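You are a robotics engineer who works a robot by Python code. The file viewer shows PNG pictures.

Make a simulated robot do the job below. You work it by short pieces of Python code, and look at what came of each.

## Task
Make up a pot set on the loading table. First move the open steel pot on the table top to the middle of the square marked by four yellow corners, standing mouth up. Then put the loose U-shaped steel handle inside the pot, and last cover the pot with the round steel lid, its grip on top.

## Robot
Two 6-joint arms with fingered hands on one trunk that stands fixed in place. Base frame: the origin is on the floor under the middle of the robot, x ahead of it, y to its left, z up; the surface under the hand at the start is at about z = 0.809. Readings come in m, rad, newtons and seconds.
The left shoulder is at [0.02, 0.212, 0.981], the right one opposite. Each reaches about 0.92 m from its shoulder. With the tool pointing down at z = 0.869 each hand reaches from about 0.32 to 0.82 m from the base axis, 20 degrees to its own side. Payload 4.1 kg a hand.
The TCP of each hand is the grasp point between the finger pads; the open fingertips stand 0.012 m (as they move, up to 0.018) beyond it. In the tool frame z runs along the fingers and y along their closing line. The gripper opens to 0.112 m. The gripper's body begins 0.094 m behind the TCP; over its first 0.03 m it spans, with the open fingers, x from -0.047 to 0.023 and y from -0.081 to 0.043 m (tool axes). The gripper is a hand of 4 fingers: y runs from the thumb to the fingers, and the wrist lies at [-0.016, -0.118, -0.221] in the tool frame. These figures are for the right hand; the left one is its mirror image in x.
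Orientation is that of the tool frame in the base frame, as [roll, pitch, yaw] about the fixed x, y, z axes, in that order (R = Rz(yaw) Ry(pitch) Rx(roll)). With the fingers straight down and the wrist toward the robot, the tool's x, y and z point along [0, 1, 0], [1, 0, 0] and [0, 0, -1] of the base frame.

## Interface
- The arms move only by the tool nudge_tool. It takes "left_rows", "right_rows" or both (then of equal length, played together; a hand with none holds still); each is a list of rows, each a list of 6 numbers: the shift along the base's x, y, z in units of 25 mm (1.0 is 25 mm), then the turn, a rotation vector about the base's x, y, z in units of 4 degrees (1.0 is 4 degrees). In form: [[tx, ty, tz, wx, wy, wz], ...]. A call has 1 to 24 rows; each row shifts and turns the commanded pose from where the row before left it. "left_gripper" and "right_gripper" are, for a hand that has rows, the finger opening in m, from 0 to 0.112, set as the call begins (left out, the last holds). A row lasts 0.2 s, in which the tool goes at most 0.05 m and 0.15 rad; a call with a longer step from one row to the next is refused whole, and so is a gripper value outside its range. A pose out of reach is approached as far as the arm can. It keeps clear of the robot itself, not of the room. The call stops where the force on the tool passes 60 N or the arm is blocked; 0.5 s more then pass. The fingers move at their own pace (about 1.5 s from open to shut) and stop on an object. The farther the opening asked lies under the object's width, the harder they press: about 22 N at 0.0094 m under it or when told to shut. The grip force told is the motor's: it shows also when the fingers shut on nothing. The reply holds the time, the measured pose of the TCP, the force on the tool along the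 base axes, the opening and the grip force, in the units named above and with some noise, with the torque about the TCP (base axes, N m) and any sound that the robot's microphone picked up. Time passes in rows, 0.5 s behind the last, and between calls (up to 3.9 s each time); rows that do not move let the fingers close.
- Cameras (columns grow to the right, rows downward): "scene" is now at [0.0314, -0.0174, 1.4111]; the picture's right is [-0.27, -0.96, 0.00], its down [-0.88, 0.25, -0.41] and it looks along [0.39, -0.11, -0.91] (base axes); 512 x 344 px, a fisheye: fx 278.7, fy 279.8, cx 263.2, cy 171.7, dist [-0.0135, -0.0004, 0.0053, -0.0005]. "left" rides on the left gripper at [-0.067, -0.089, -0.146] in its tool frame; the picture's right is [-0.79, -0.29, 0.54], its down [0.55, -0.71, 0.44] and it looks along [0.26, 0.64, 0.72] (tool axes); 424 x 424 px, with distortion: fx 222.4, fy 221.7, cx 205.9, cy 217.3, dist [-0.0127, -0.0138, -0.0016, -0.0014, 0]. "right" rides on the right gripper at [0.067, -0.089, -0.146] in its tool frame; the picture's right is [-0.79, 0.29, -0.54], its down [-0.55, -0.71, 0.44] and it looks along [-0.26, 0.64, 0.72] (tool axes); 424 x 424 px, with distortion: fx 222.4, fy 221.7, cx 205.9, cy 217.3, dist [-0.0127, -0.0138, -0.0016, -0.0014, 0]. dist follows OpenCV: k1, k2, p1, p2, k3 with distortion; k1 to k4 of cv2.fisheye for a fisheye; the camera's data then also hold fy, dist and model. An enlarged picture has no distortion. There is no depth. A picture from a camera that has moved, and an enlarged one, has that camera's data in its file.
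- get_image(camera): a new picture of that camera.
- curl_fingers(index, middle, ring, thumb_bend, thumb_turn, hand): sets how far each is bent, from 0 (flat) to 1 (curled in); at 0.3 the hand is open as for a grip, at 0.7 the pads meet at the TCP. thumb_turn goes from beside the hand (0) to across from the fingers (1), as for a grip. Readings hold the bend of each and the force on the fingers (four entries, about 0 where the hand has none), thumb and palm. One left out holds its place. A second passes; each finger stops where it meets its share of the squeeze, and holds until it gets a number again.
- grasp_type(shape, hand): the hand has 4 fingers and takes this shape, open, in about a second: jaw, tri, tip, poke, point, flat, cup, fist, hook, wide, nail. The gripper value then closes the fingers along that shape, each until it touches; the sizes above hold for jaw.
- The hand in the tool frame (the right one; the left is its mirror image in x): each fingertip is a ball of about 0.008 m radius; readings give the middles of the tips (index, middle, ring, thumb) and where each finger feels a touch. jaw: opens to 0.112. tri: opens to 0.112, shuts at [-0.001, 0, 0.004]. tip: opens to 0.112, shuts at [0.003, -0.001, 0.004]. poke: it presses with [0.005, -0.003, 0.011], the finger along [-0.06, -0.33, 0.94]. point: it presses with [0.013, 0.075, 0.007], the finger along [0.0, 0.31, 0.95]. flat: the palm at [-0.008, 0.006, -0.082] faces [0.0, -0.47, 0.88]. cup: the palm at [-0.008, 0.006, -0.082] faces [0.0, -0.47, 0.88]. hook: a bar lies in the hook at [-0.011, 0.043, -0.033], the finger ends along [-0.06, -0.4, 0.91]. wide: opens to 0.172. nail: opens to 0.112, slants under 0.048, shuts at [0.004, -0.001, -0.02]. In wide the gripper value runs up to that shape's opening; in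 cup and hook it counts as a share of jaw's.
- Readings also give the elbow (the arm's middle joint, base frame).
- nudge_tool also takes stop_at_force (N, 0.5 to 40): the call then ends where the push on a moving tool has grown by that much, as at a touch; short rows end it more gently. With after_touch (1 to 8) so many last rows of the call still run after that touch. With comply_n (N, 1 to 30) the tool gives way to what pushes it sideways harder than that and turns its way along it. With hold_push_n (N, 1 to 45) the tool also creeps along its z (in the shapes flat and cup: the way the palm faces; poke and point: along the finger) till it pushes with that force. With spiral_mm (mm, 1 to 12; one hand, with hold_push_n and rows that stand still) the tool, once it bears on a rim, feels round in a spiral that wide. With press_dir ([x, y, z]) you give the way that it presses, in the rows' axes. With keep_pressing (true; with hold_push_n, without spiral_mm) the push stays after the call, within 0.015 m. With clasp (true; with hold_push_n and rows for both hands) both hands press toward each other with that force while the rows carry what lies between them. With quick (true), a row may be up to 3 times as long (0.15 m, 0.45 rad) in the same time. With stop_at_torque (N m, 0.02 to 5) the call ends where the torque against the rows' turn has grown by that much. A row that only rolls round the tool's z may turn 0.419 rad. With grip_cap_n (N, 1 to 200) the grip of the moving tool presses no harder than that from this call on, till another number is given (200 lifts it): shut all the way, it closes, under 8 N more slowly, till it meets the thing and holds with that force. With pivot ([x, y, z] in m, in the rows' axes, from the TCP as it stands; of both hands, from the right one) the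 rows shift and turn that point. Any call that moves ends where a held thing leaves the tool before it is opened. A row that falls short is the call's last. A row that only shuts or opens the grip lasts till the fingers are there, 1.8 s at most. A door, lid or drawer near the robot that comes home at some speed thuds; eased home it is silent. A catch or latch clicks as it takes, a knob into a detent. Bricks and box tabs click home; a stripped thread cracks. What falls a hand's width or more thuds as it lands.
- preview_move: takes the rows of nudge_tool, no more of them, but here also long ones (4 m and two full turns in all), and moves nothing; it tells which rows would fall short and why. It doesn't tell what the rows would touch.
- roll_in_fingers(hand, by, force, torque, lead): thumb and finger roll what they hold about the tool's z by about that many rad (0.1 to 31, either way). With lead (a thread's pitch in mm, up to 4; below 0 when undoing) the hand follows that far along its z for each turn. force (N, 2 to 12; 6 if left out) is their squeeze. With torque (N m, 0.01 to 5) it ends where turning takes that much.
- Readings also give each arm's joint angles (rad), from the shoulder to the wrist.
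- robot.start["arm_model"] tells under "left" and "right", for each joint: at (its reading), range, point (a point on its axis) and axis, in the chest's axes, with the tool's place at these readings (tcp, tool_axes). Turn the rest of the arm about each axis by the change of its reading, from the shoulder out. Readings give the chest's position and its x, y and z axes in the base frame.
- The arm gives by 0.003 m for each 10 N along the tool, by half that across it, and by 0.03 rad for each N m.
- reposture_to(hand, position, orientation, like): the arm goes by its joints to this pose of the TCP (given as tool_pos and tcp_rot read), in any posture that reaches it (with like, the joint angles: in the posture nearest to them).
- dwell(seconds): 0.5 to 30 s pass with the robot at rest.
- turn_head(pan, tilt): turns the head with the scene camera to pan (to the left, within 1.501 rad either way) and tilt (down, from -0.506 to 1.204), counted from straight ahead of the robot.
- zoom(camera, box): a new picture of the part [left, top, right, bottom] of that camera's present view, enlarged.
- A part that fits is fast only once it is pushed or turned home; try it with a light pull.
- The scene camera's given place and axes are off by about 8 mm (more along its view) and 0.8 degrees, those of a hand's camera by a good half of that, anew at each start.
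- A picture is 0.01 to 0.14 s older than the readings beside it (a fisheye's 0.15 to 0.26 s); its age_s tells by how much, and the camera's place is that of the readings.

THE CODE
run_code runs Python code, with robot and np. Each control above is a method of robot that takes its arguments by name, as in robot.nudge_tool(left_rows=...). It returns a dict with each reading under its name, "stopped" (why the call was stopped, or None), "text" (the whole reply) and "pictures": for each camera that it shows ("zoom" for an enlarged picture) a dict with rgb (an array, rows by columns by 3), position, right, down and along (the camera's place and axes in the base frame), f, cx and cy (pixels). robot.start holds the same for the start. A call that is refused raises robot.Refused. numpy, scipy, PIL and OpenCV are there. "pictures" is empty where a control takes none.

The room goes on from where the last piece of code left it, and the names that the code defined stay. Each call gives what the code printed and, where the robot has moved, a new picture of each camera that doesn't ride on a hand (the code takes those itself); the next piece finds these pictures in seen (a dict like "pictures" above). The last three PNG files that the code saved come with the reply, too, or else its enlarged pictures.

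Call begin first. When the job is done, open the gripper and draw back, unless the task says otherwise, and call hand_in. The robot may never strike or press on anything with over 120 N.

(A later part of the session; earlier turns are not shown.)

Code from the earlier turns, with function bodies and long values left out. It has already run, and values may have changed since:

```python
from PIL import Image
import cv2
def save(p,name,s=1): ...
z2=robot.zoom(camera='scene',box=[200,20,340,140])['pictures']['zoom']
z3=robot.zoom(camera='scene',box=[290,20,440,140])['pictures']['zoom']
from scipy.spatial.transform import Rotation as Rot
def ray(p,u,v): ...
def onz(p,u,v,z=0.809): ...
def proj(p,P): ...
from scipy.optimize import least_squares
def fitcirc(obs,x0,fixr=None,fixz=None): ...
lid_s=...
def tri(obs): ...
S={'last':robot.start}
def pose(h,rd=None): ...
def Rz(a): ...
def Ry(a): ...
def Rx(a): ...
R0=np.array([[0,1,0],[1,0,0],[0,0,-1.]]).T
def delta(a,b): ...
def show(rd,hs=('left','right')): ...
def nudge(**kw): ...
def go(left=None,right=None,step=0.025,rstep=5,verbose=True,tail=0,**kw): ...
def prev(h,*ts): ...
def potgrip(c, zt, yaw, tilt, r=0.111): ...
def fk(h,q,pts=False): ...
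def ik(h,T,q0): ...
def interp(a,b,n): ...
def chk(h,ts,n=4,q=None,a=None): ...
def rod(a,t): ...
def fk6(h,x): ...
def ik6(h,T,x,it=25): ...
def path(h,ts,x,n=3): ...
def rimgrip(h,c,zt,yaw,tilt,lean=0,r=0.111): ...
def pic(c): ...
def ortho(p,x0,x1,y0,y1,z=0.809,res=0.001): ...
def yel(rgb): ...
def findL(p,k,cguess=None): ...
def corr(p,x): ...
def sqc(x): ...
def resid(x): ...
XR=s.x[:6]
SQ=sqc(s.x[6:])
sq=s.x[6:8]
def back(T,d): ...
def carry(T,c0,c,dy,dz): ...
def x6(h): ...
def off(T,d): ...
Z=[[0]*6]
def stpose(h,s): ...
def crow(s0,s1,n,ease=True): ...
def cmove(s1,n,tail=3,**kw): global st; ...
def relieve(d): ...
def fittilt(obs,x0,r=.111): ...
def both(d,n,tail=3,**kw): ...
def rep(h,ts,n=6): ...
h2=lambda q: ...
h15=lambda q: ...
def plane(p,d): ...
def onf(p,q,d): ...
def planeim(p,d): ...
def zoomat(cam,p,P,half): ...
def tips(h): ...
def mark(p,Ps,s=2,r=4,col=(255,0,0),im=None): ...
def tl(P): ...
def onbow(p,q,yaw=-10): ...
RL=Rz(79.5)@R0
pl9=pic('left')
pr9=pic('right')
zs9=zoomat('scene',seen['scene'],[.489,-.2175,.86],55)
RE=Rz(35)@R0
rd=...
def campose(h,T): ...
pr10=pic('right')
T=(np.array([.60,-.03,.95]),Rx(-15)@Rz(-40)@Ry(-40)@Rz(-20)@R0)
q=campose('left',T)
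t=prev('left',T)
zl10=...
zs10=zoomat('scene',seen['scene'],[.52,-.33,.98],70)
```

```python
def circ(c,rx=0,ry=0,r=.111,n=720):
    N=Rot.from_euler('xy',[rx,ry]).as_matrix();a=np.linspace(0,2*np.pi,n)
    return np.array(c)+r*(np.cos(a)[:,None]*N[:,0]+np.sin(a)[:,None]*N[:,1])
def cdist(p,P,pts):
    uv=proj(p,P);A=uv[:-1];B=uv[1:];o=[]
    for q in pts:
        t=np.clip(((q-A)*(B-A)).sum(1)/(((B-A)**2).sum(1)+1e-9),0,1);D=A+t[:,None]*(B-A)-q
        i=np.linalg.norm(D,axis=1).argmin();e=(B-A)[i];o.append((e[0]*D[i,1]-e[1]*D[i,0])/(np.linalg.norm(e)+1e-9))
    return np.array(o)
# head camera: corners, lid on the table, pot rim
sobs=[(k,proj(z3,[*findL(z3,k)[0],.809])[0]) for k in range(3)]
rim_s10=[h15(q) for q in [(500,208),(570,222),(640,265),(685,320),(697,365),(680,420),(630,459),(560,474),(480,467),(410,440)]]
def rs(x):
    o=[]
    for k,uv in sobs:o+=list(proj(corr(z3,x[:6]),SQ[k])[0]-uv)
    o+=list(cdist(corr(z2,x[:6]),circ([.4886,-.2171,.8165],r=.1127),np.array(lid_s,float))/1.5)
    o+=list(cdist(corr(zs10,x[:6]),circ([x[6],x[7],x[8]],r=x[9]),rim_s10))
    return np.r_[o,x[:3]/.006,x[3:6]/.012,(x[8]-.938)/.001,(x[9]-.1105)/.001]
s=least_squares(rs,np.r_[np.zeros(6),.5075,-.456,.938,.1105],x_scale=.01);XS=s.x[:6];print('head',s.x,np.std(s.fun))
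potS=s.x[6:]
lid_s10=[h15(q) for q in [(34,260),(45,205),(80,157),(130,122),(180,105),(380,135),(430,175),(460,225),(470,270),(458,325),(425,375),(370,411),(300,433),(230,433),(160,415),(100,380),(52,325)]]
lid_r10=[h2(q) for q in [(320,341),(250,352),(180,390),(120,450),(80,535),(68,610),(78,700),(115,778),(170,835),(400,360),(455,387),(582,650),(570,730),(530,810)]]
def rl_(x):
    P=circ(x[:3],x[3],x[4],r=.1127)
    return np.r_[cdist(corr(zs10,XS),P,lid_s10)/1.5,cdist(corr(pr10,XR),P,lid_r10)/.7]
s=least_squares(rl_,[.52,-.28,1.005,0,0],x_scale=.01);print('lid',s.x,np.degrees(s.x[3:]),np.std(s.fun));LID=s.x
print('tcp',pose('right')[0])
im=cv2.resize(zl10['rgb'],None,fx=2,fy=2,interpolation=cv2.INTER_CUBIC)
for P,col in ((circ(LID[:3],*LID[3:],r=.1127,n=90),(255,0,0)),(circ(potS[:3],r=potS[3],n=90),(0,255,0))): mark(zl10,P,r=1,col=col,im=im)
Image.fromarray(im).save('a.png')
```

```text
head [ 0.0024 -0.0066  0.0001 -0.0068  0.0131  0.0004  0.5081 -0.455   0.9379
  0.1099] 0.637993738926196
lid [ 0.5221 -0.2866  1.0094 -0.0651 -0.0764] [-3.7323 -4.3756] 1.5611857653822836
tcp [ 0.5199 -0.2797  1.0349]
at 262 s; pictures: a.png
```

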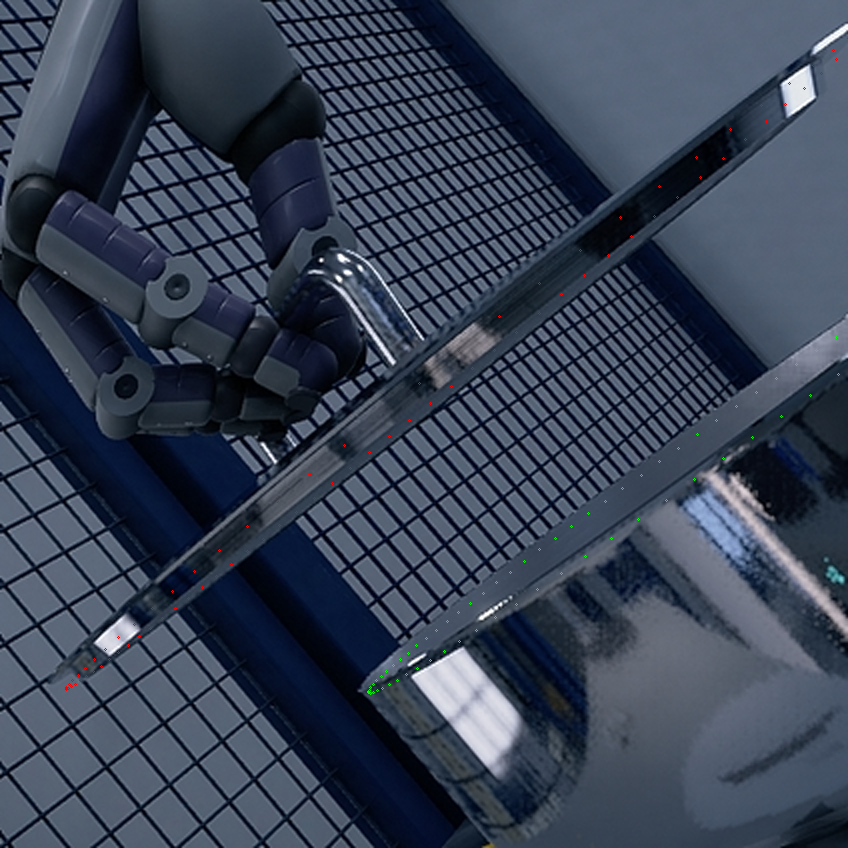

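```python
P0,Rr=pose('right');n=Rot.from_euler('xy',LID[3:]).as_matrix()[:,2]
w=np.cross(n,[0,0,1.]);Rc=Rot.from_rotvec(w).as_matrix();RE2=Rc@Rr;v=Rc@(LID[:3]-P0);print(v)
pot=np.array([.5078,-.4558])
Tt=np.array([pot[0]-v[0],pot[1]-v[1]-.001,.99])
t=prev('right',(Tt+[0,0,.03],RE2),(Tt-[0,0,.03],RE2));print(t)
if t.startswith('every'):
    rd=go(right=(Tt+[0,0,.03],RE2),step=.01,rstep=2,verbose=False)
    rd=go(right=(Tt,RE2),step=.005,tail=3,stop_at_force=3)
pl11=pic('left');zl11=zoomat('left',pl11,[*pot,.95],70);save(zl11,'a.png',2)
pr11=pic('right');save(pr11,'b.png',2)
zs11=zoomat('scene',seen['scene'],[*pot,.95],52);save(zs11,'c.png',2)
```

```text
[ 0.0002 -0.0052 -0.026 ]
every row is in reach
right fingertips at the last pose, as now bent (base frame): [[0.507, -0.445, 0.957], [0.516, -0.459, 0.958], [0.528, -0.473, 0.959], [0.502, -0.456, 0.958]]
t 268.5 stopped: None
  right pos [0.5066, -0.4501, 0.991] rot [-3.11, -0.086, 2.174] F [-0.2, -0.5, -2.8] T [0.02, 0.01, 0.01] w 0.0001 gf 22.3 ff [16.2, 0.1, 1.3, 0.0, 18.2, 0.0]
  err right [ 0.9512 -1.4731 -1.    ] mm [0.1867 0.021  0.1624] deg
at 269 s; pictures: scene, a.png, b.png, c.png
```

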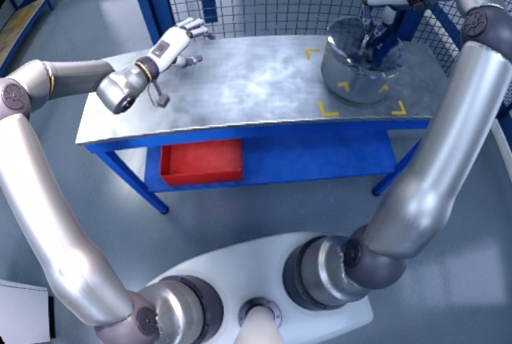

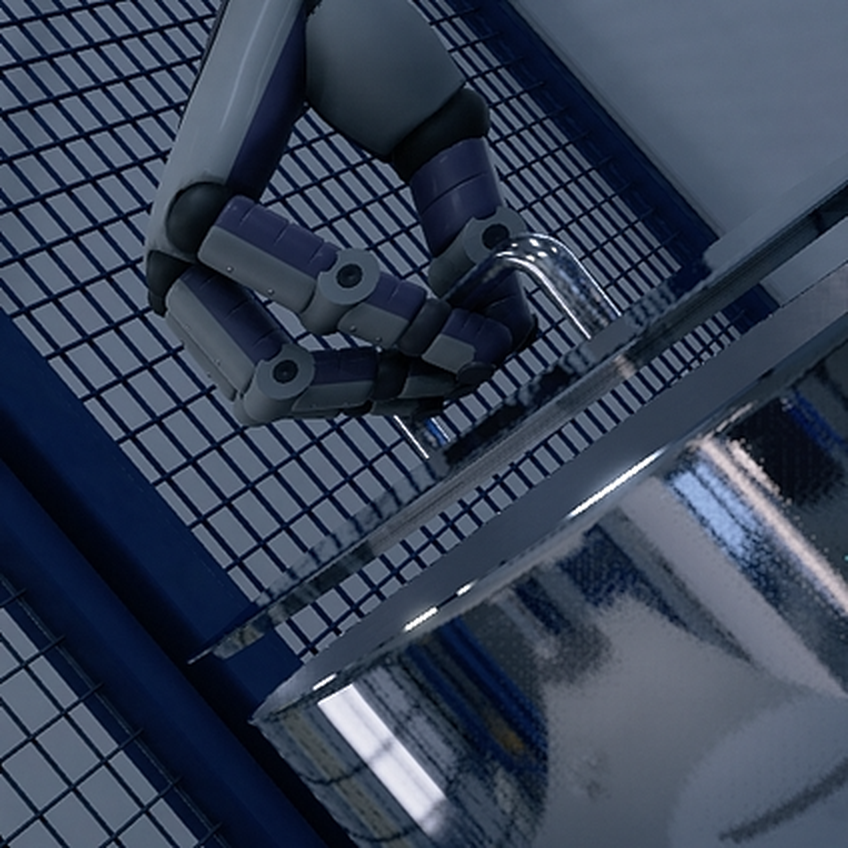

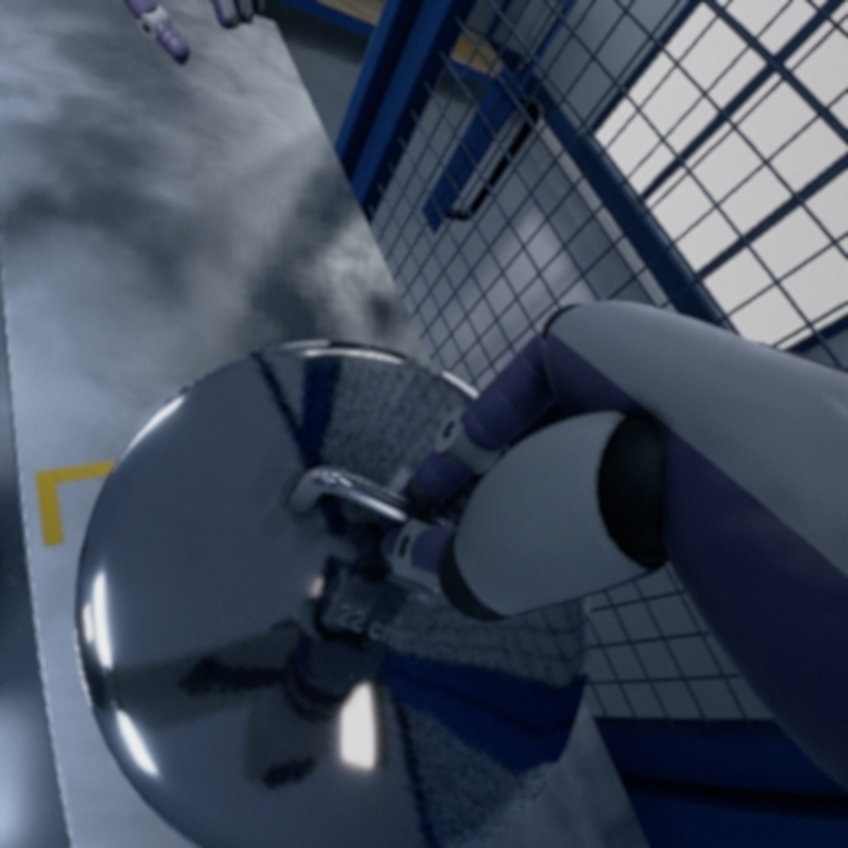

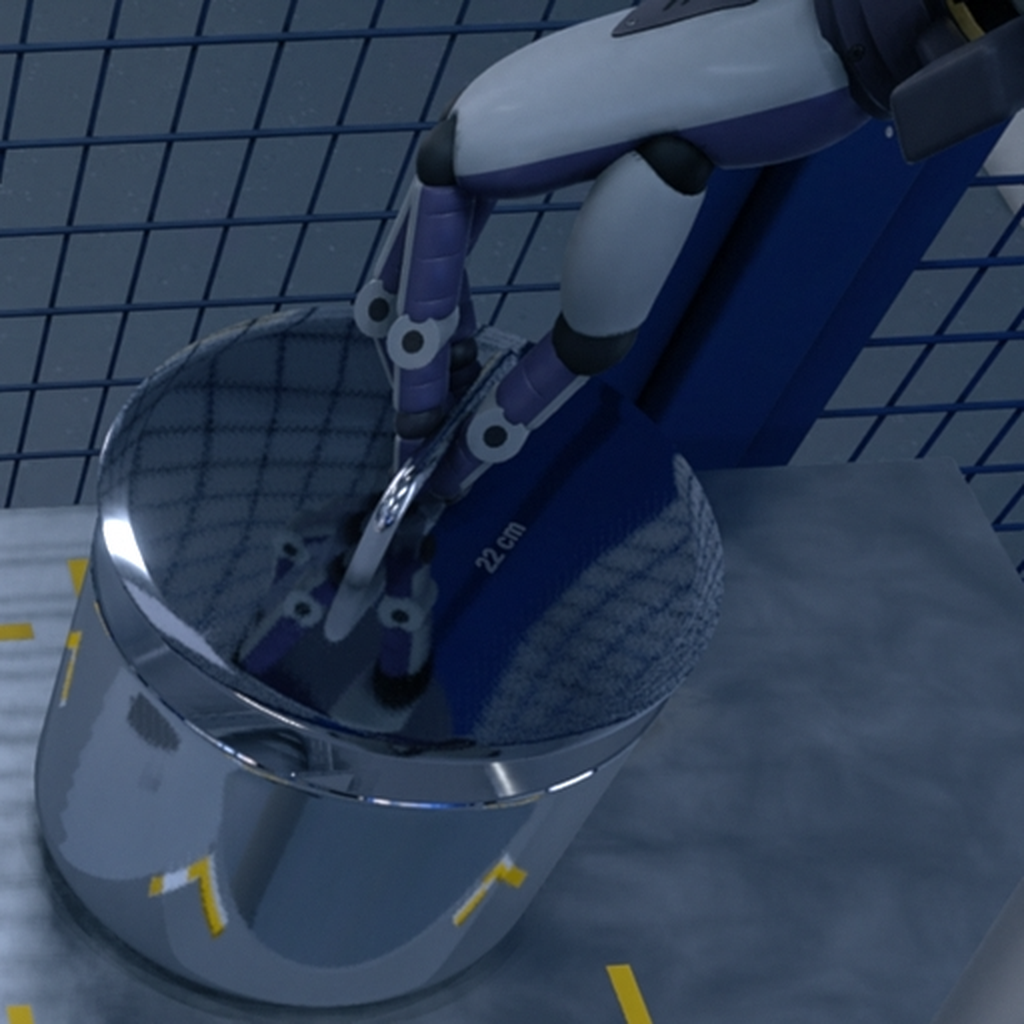

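```python
lid_s11=[h2(q) for q in [(97,500),(105,440),(140,382),(200,338),(290,310),(640,405),(690,465),(716,525),(724,590),(705,650),(660,707),(590,742),(500,763),(410,762),(320,743),(240,705),(170,650),(118,575)]]
rim_s11=[h2(q) for q in [(100,615),(135,675),(200,733),(260,770),(330,795),(410,805),(490,805),(570,782),(630,745)]]
lid_r11=[h2(q) for q in [(320,339),(250,352),(180,393),(120,455),(85,535),(75,610),(88,700),(125,778),(180,835),(400,352),(460,381),(585,650),(577,720),(535,810)]]
def rl_(x):
    P=circ(x[:3],x[3],x[4],r=.1127)
    return np.r_[cdist(corr(zs11,XS),P,lid_s11)/2,cdist(corr(pr11,XR),P,lid_r11)/1.0]
s=least_squares(rl_,[*pot,.965,0,0],x_scale=.01);print('lid',s.x,np.degrees(s.x[3:]),np.std(s.fun));LID=s.x
print('rim',fitcirc([(corr(zs11,XS),rim_s11)],[*pot,.938,.11],fixz=.938,fixr=.11))
for z in (.962,.965,.968):print('lid head only',fitcirc([(corr(zs11,XS),lid_s11)],[*pot,.938,.11],fixz=z))
im=cv2.resize(zl11['rgb'],None,fx=3,fy=3,interpolation=cv2.INTER_CUBIC)
for P,col in ((circ(LID[:3],*LID[3:],r=.1127,n=90),(255,0,0)),(circ(potS[:3],r=potS[3],n=90),(0,255,0))): mark(zl11,P,s=3,r=2,col=col,im=im)
Image.fromarray(im[200:1200,200:]).save('a.png')
zl12=zoomat('left',pl11,[.615,-.456,.955],30);save(zl12,'b.png',2)
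```

```text
lid [ 0.5084 -0.4549  0.9643 -0.0152 -0.0414] [-0.8702 -2.373 ] 1.1806133521459519
rim (array([ 0.5083, -0.4543,  0.938 ,  0.11  ]), np.float64(0.00048277798894469826))
lid head only (array([ 0.5116, -0.455 ,  0.962 ,  0.1157]), np.float64(0.0021974059899322004))
lid head only (array([ 0.5084, -0.4521,  0.965 ,  0.1149]), np.float64(0.002182810280664081))
lid head only (array([ 0.5053, -0.4493,  0.968 ,  0.1141]), np.float64(0.0021682145715219746))
at 269 s; pictures: a.png, b.png
```

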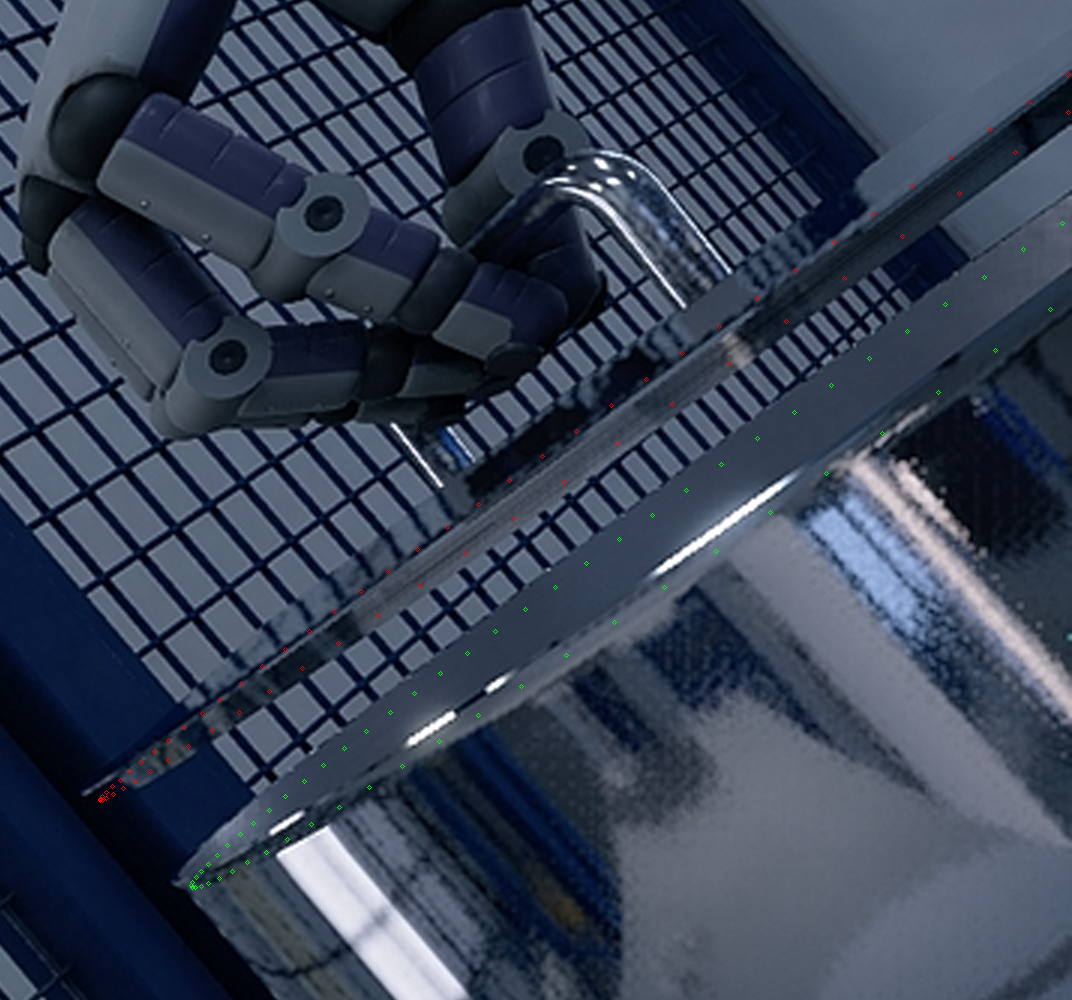

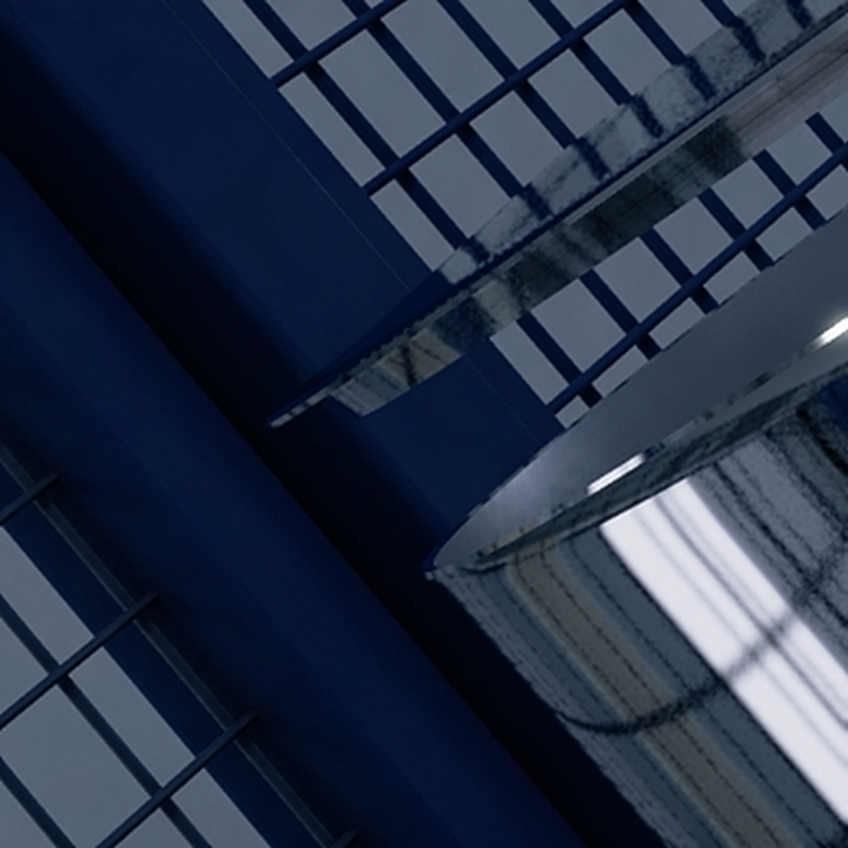

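```python
P0,Rr=pose('right');piv=(LID[:3]-P0).tolist()
rd=nudge(right_rows=[[0,0,-.002/.025,.8/4/6,2.4/4/6,0]]*6+Z*3,pivot=piv);show(rd,['right']);print(rd.get('right_mean force'))
zl12=zoomat('left',pl11,[*pot,.95],70);save(zl12,'a.png',2)
for i in range(9):
    rd=nudge(right_rows=[[0,0,-.001/.025,0,0,0]]*2+Z*4,stop_at_force=4)
    print(rd['stopped'],rd['right_tool_pos'],rd.get('right_mean force'),rd['right_finger forces'])
    if rd['stopped'] or rd['right_mean force'][2]>-.5: break
pl12=pic('left');zl12=zoomat('left',pl12,[*pot,.95],70);save(zl12,'b.png',2)
zs12=zoomat('scene',seen['scene'],[*pot,.95],52);save(zs12,'c.png',2)
```

```text
t 270.4 stopped: None
  right pos [0.5081, -0.4501, 0.9791] rot [-3.082, -0.122, 2.173] F [-0.3, -0.4, -2.8] T [-0.03, -0.03, 0.04] w 0.0001 gf 22.2 ff [16.1, 0.0, 1.4, 0.1, 18.1, 0.0]
[-0.03, -0.06, -2.61]
None [0.5094, -0.4502, 0.9772] [0.05, -0.02, -2.45] [17.1, 0.0, 1.0, 0.1, 21.0, 0.0]
None [0.5082, -0.4511, 0.974] [0.01, 0.15, -2.64] [17.1, 0.1, 1.3, 0.0, 20.8, 0.0]
None [0.5082, -0.4498, 0.9722] [-0.14, 0.05, -2.49] [2.8, 0.0, 1.2, 0.0, 20.9, 0.1]
None [0.5083, -0.4507, 0.9711] [0.06, -0.21, -2.21] [3.7, 0.0, 1.0, 0.0, 21.8, 0.0]
None [0.5092, -0.4496, 0.969] [0.02, 0.07, -2.27] [3.2, 0.0, 0.9, 0.1, 20.9, 0.2]
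None [0.509, -0.4506, 0.967] [0.03, -0.05, -2.64] [3.3, 0.0, 0.9, 0.1, 21.1, 0.0]
None [0.5087, -0.4498, 0.9658] [0.08, -0.32, -1.84] [4.0, 0.2, 1.6, 0.0, 20.9, 0.0]
None [0.5092, -0.4498, 0.9637] [0.23, -0.14, -0.01] [4.7, 0.1, 1.6, 0.0, 20.8, 0.1]
at 282 s; pictures: scene, a.png, b.png, c.png
```

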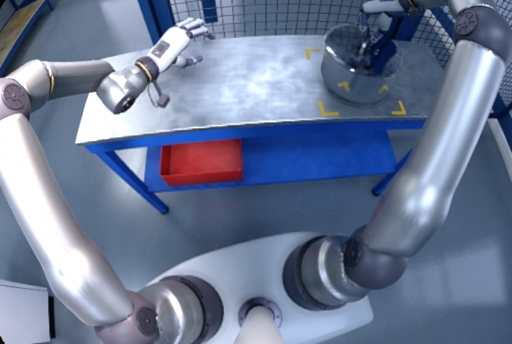

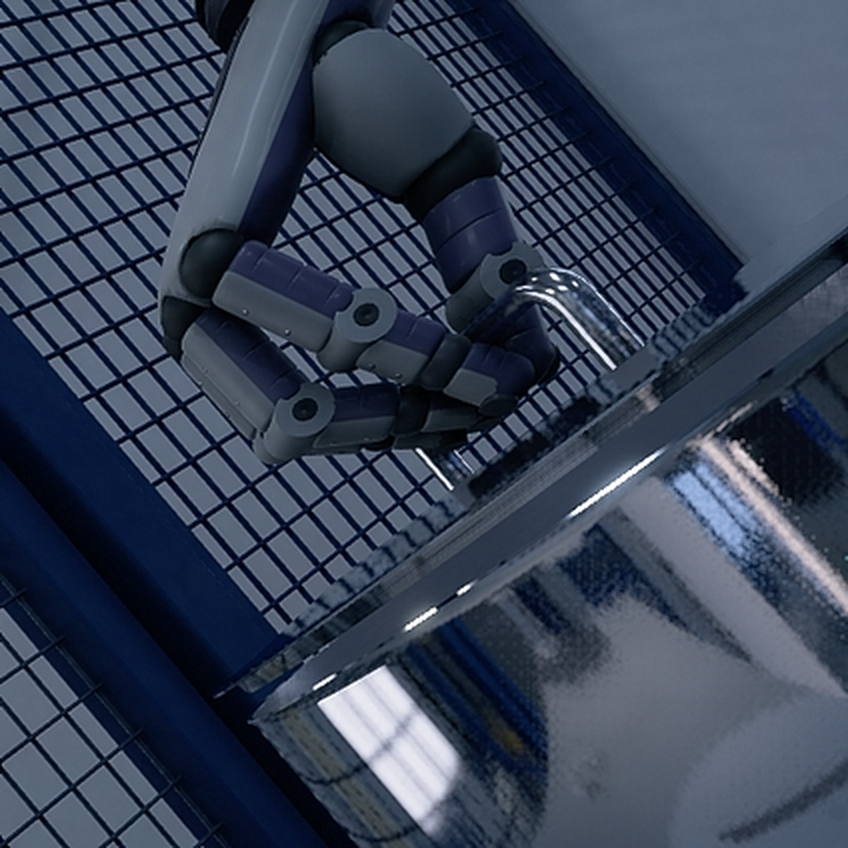

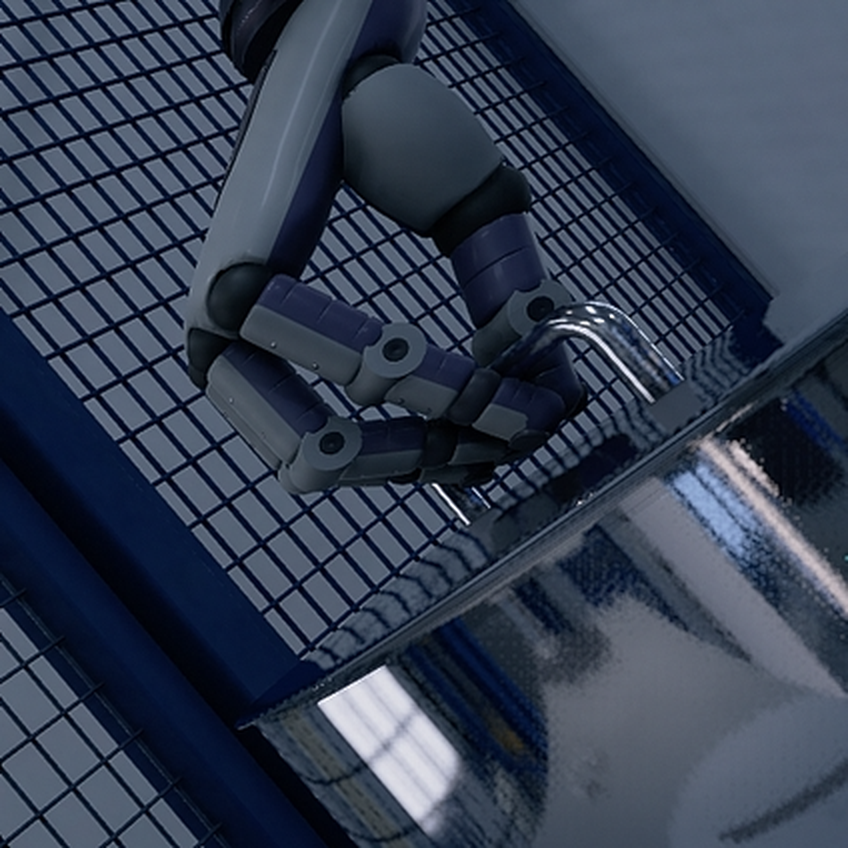

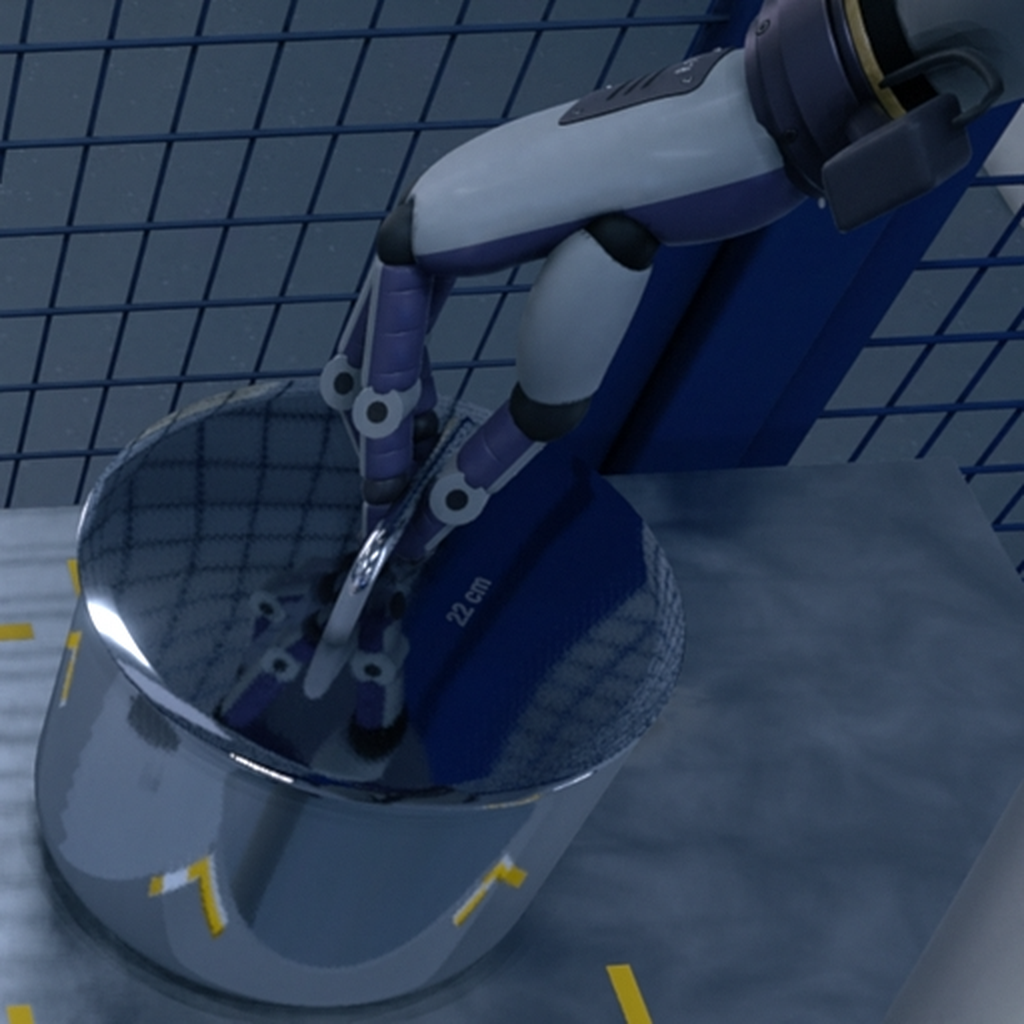

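```python
rd=nudge(right_rows=[[-.0005/.025,0,-.0005/.025,0,0,0]]*2+Z*3);print(rd.get('right_mean force'))
rd=nudge(right_rows=Z*8,right_gripper=.045);show(rd,['right']);print(rd.get('right_touch'))
rd=go(right=off(pose('right'),[0,0,.04]),step=.005,stop_at_force=3)
if not rd['stopped']: rd=go(right=(np.array([.47,-.47,1.09]),Rz(10)@Ry(8)@R0),step=.015)
pl13=pic('left');zl13=zoomat('left',pl13,[*pot,.93],70);save(zl13,'a.png',2)
pr13=pic('right');save(pr13,'b.png',2)
zs13=zoomat('scene',seen['scene'],[*pot,.88],58);save(zs13,'c.png',2)
```

```text
[1.35, -0.01, 1.74]
t 286.7 stopped: None
  right pos [0.5069, -0.4501, 0.9638] rot [-3.081, -0.122, 2.172] F [-0.6, 0.2, -0.8] T [0.01, 0.02, 0.0] w 0.0431 gf 0.1 ff [0.1, 0.0, 0.1, 0.0, 0.0, 0.0]
None
t 288.9 stopped: None
  right pos [0.507, -0.4499, 1.0019] rot [-3.081, -0.122, 2.172] F [-0.5, 0.6, -0.1] T [0.02, 0.0, 0.0] w 0.0431 gf 0.1 ff [0.0, 0.1, 0.0, 0.0, 0.0, 0.0]
  err right [-0.1 -0.2  1.9] mm [0. 0. 0.] deg
t 290.7 stopped: None
  right pos [0.4702, -0.4709, 1.0915] rot [-3.004, -0.001, 1.749] F [-0.5, -0.1, -0.3] T [0.02, 0.0, -0.01] w 0.0431 gf 0.0 ff [0.0, 0.1, 0.0, 0.1, 0.0, 0.0]
  err right [-0.2  0.9 -1.5] mm [-0.0769  0.1047 -0.2103] deg
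at 291 s; pictures: scene, a.png, b.png, c.png
```

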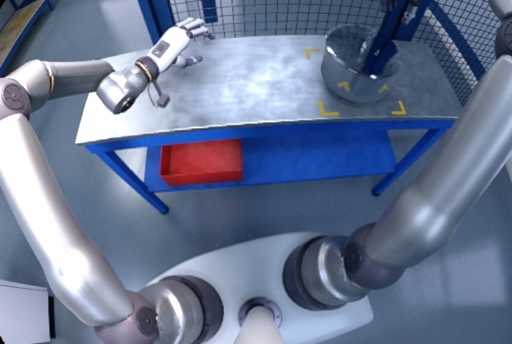

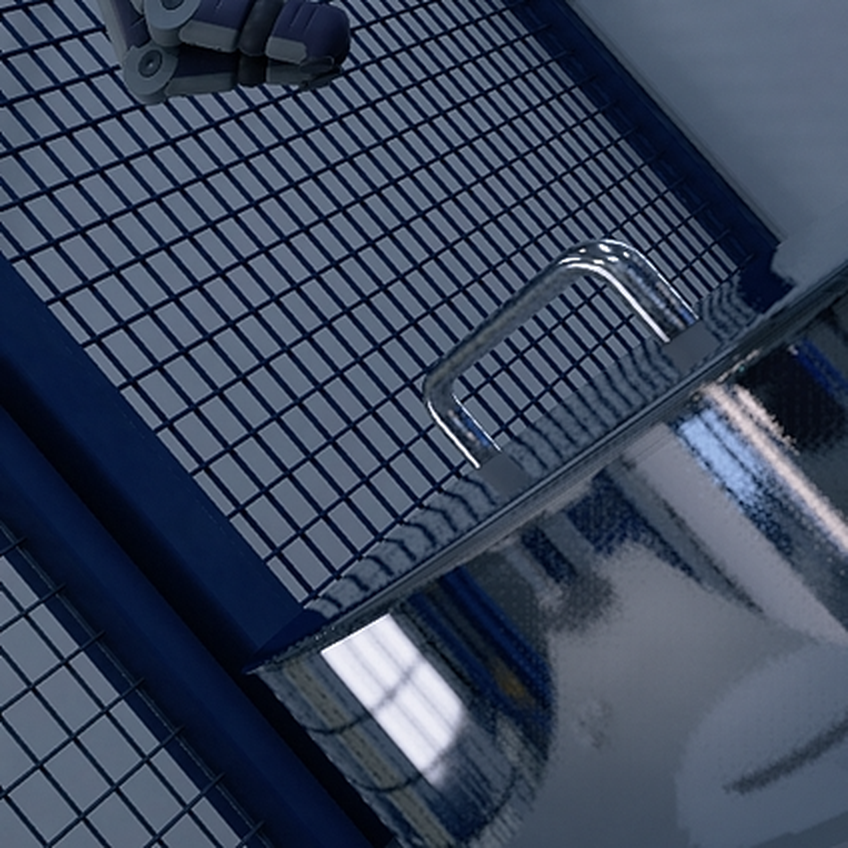

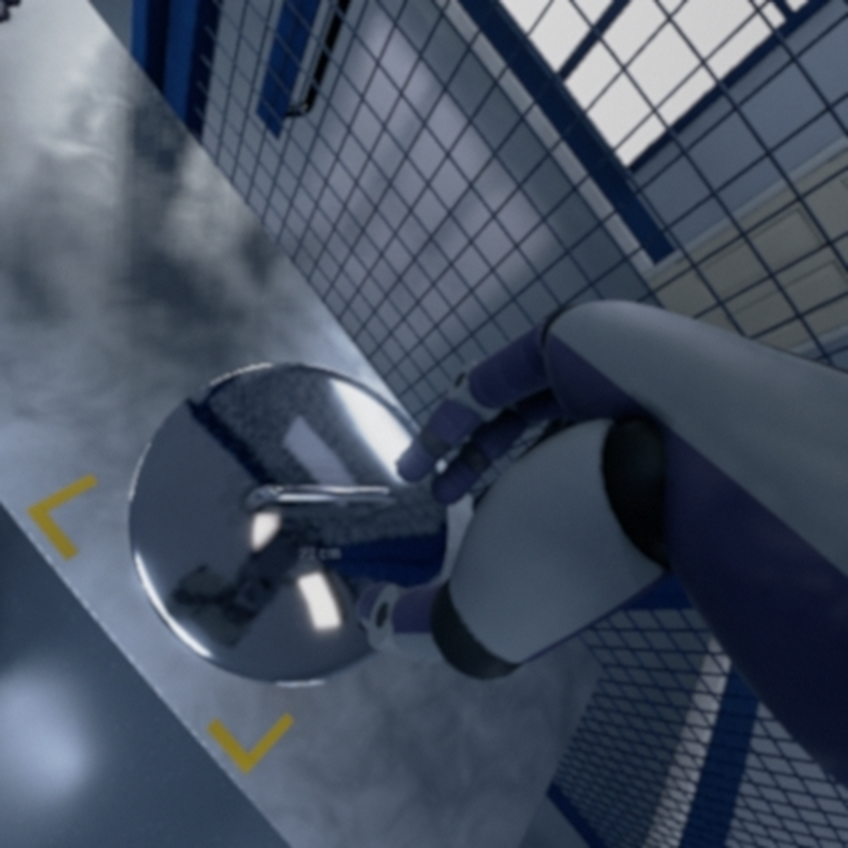

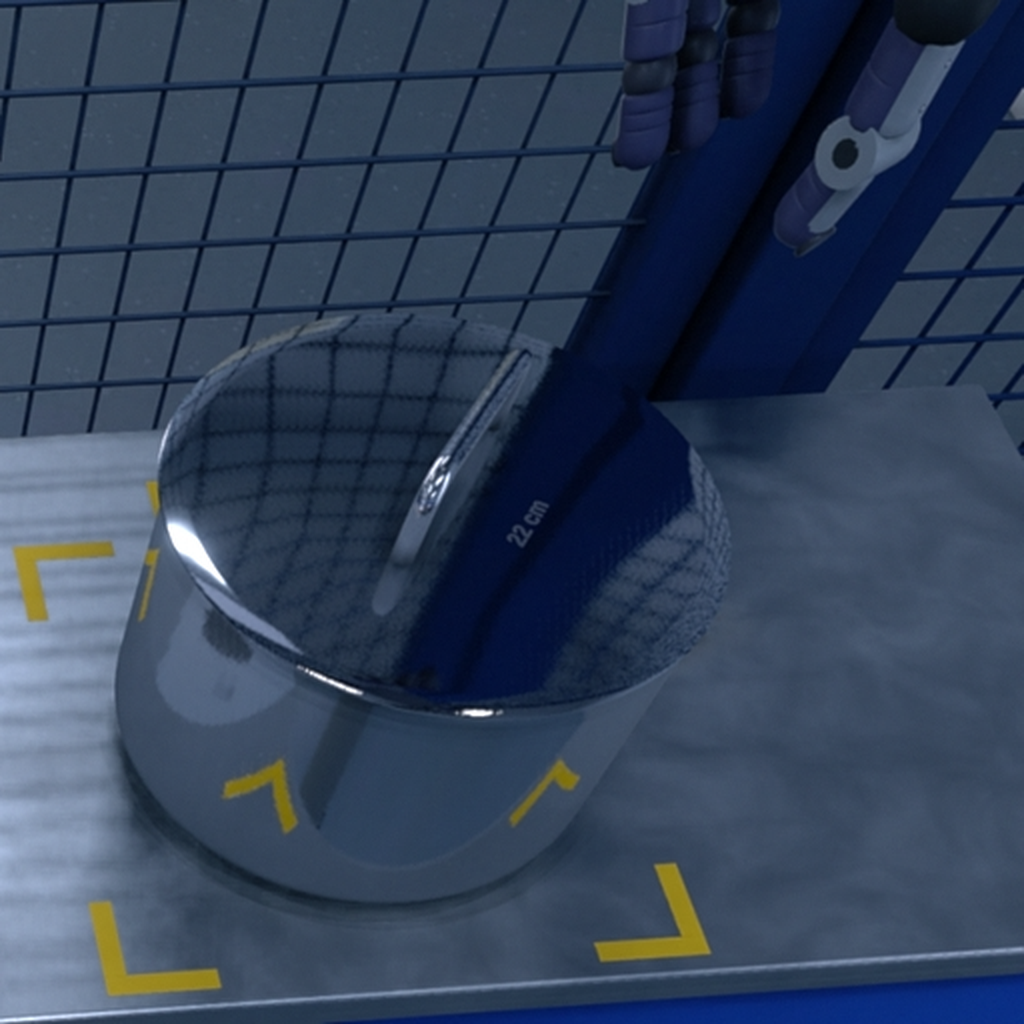

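```python
lid_s13=[h2(q) for q in [(158,480),(168,425),(205,375),(265,335),(345,315),(420,313),(500,326),(670,420),(712,480),(731,550),(720,612),(680,662),(610,698),(520,715),(430,713),(350,695),(280,660),(215,605),(172,540)]]
lid_r13=[h2(q) for q in [(280,362),(215,380),(160,425),(130,495),(133,570),(165,630),(220,672),(295,686),(350,668),(345,375),(400,408)]]
def rl_(x):
    P=circ(x[:3],x[3],x[4],r=.1127)
    return np.r_[cdist(corr(zs13,XS),P,lid_s13)/2,cdist(corr(pr13,XR),P,lid_r13)/.7]
s=least_squares(rl_,[*pot,.94,0,0],x_scale=.01);print('lid',s.x[:3],np.degrees(s.x[3:]),np.std(s.fun),'square',sq)
zt=zoomat('left',pl13,[.615,-.456,.94],22);save(zt,'a.png',2)
L1=(np.array([.55,.12,1.06]),Rz(-20)@Ry(-25)@Rz(-25)@R0);L2=(np.array([.44,.20,1.17]),R0);R2=(np.array([.41,-.25,1.18]),R0)
rep('left',[L1,L2]);rep('right',[R2]);tl_=prev('left',L1,L2);tr_=prev('right',R2);print(tl_.split('\n')[0],tr_.split('\n')[0])
if tr_.startswith('every'): go(right=R2,step=.025,right_gripper=.112)
if tl_.startswith('every'):
    go(left=L1,step=.02,rstep=3,verbose=False);go(left=L2,step=.02,rstep=3,left_gripper=.112)
rd=robot.dwell(seconds=2);S['last']=rd
zs14=zoomat('scene',seen['scene'],[*pot,.88],58);save(zs14,'c.png',1.5)
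```

```text
lid [ 0.506  -0.4539  0.9397] [ 0.1256 -0.028 ] 1.257191024638001 square [ 0.5078 -0.4564]
left e 0.0002 q5min 0.18 q3min 1.68 marg 0.23
[[-0.04  0.78  1.68  1.95  0.88 -2.77]
 [-0.28  0.24  1.8   0.46  0.26 -1.11]
 [-0.57  0.    1.78 -0.7   1.04  0.72]]
right e 0.0000 q5min 0.99 q3min 1.24 marg 0.88
[[ 0.24  0.23  1.24 -0.11  1.13 -0.49]
 [-0.5  -0.11  1.8  -0.65  1.07  0.59]]
every row is in reach every row is in reach
t 293.2 stopped: None
  right pos [0.4089, -0.2494, 1.1779] rot [-3.142, 0.003, 1.569] F [0.2, 1.0, 0.0] T [0.0, 0.02, 0.0] w 0.1046 gf 0.1 ff [0.0, 0.0, 0.0, 0.0, 0.0, 0.0]
  err right [ 1.1 -0.6  2.1] mm [0.1719 0.0232 0.1029] deg
t 299.9 stopped: None
  left pos [0.4383, 0.1999, 1.1699] rot [-3.14, 0.002, 1.568] F [-0.1, 0.0, 0.0] T [0.01, 0.03, 0.05] w 0.1074 gf 0.1 ff [0.0, 0.0, 0.1, 0.1, 0.1, 0.0]
  err left [1.7 0.1 0.1] mm [ 0.1145 -0.0914  0.1603] deg
at 302 s; pictures: scene, a.png, c.png
```

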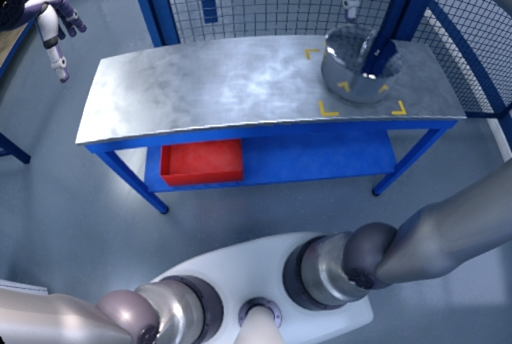

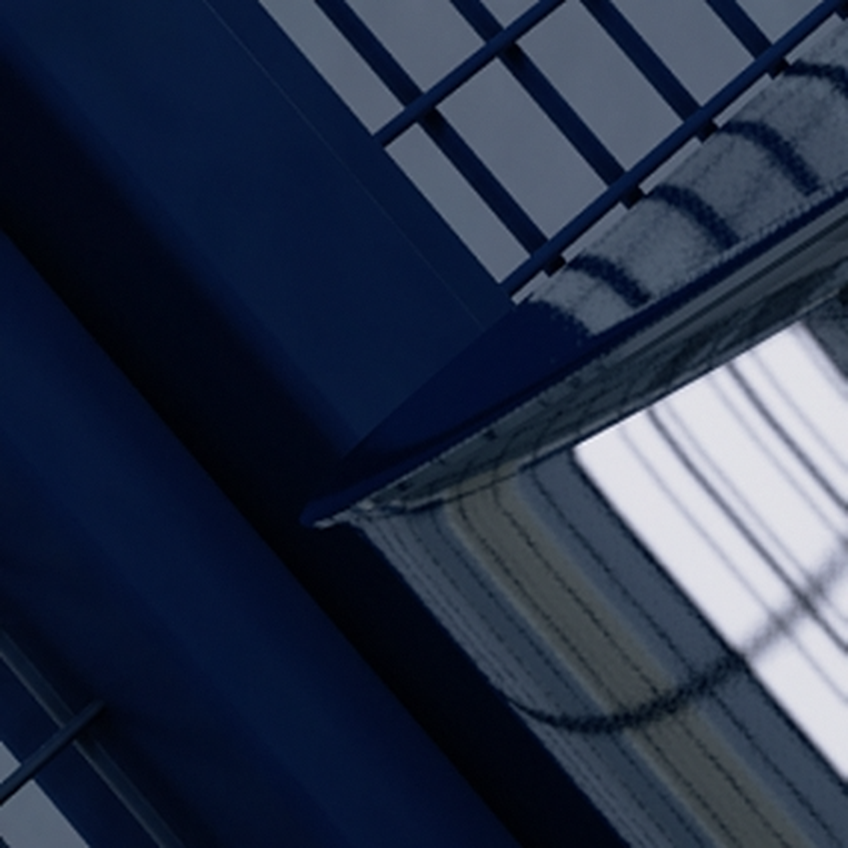

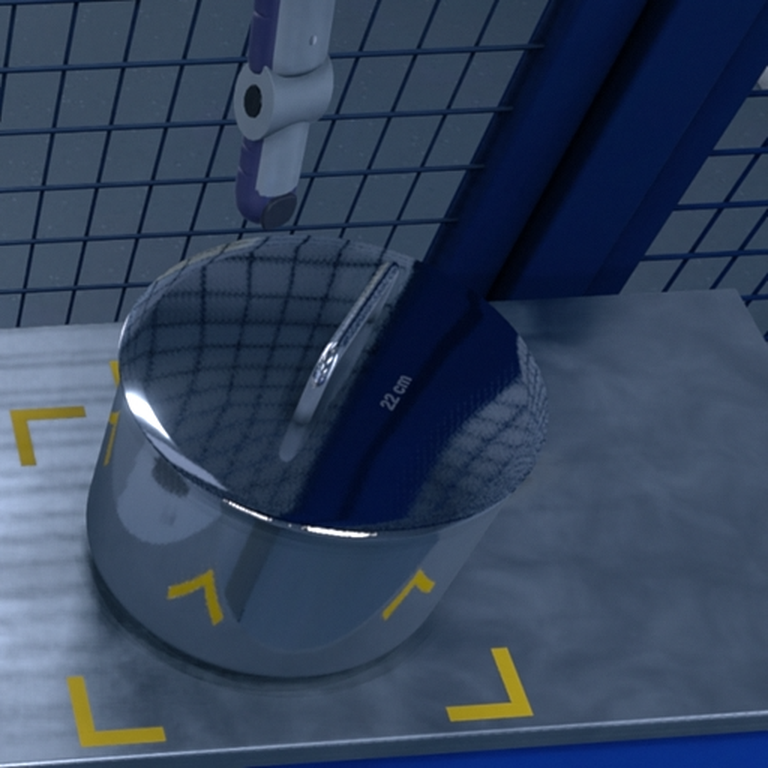

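Request:
hand_in()

```text
Handed in.
```

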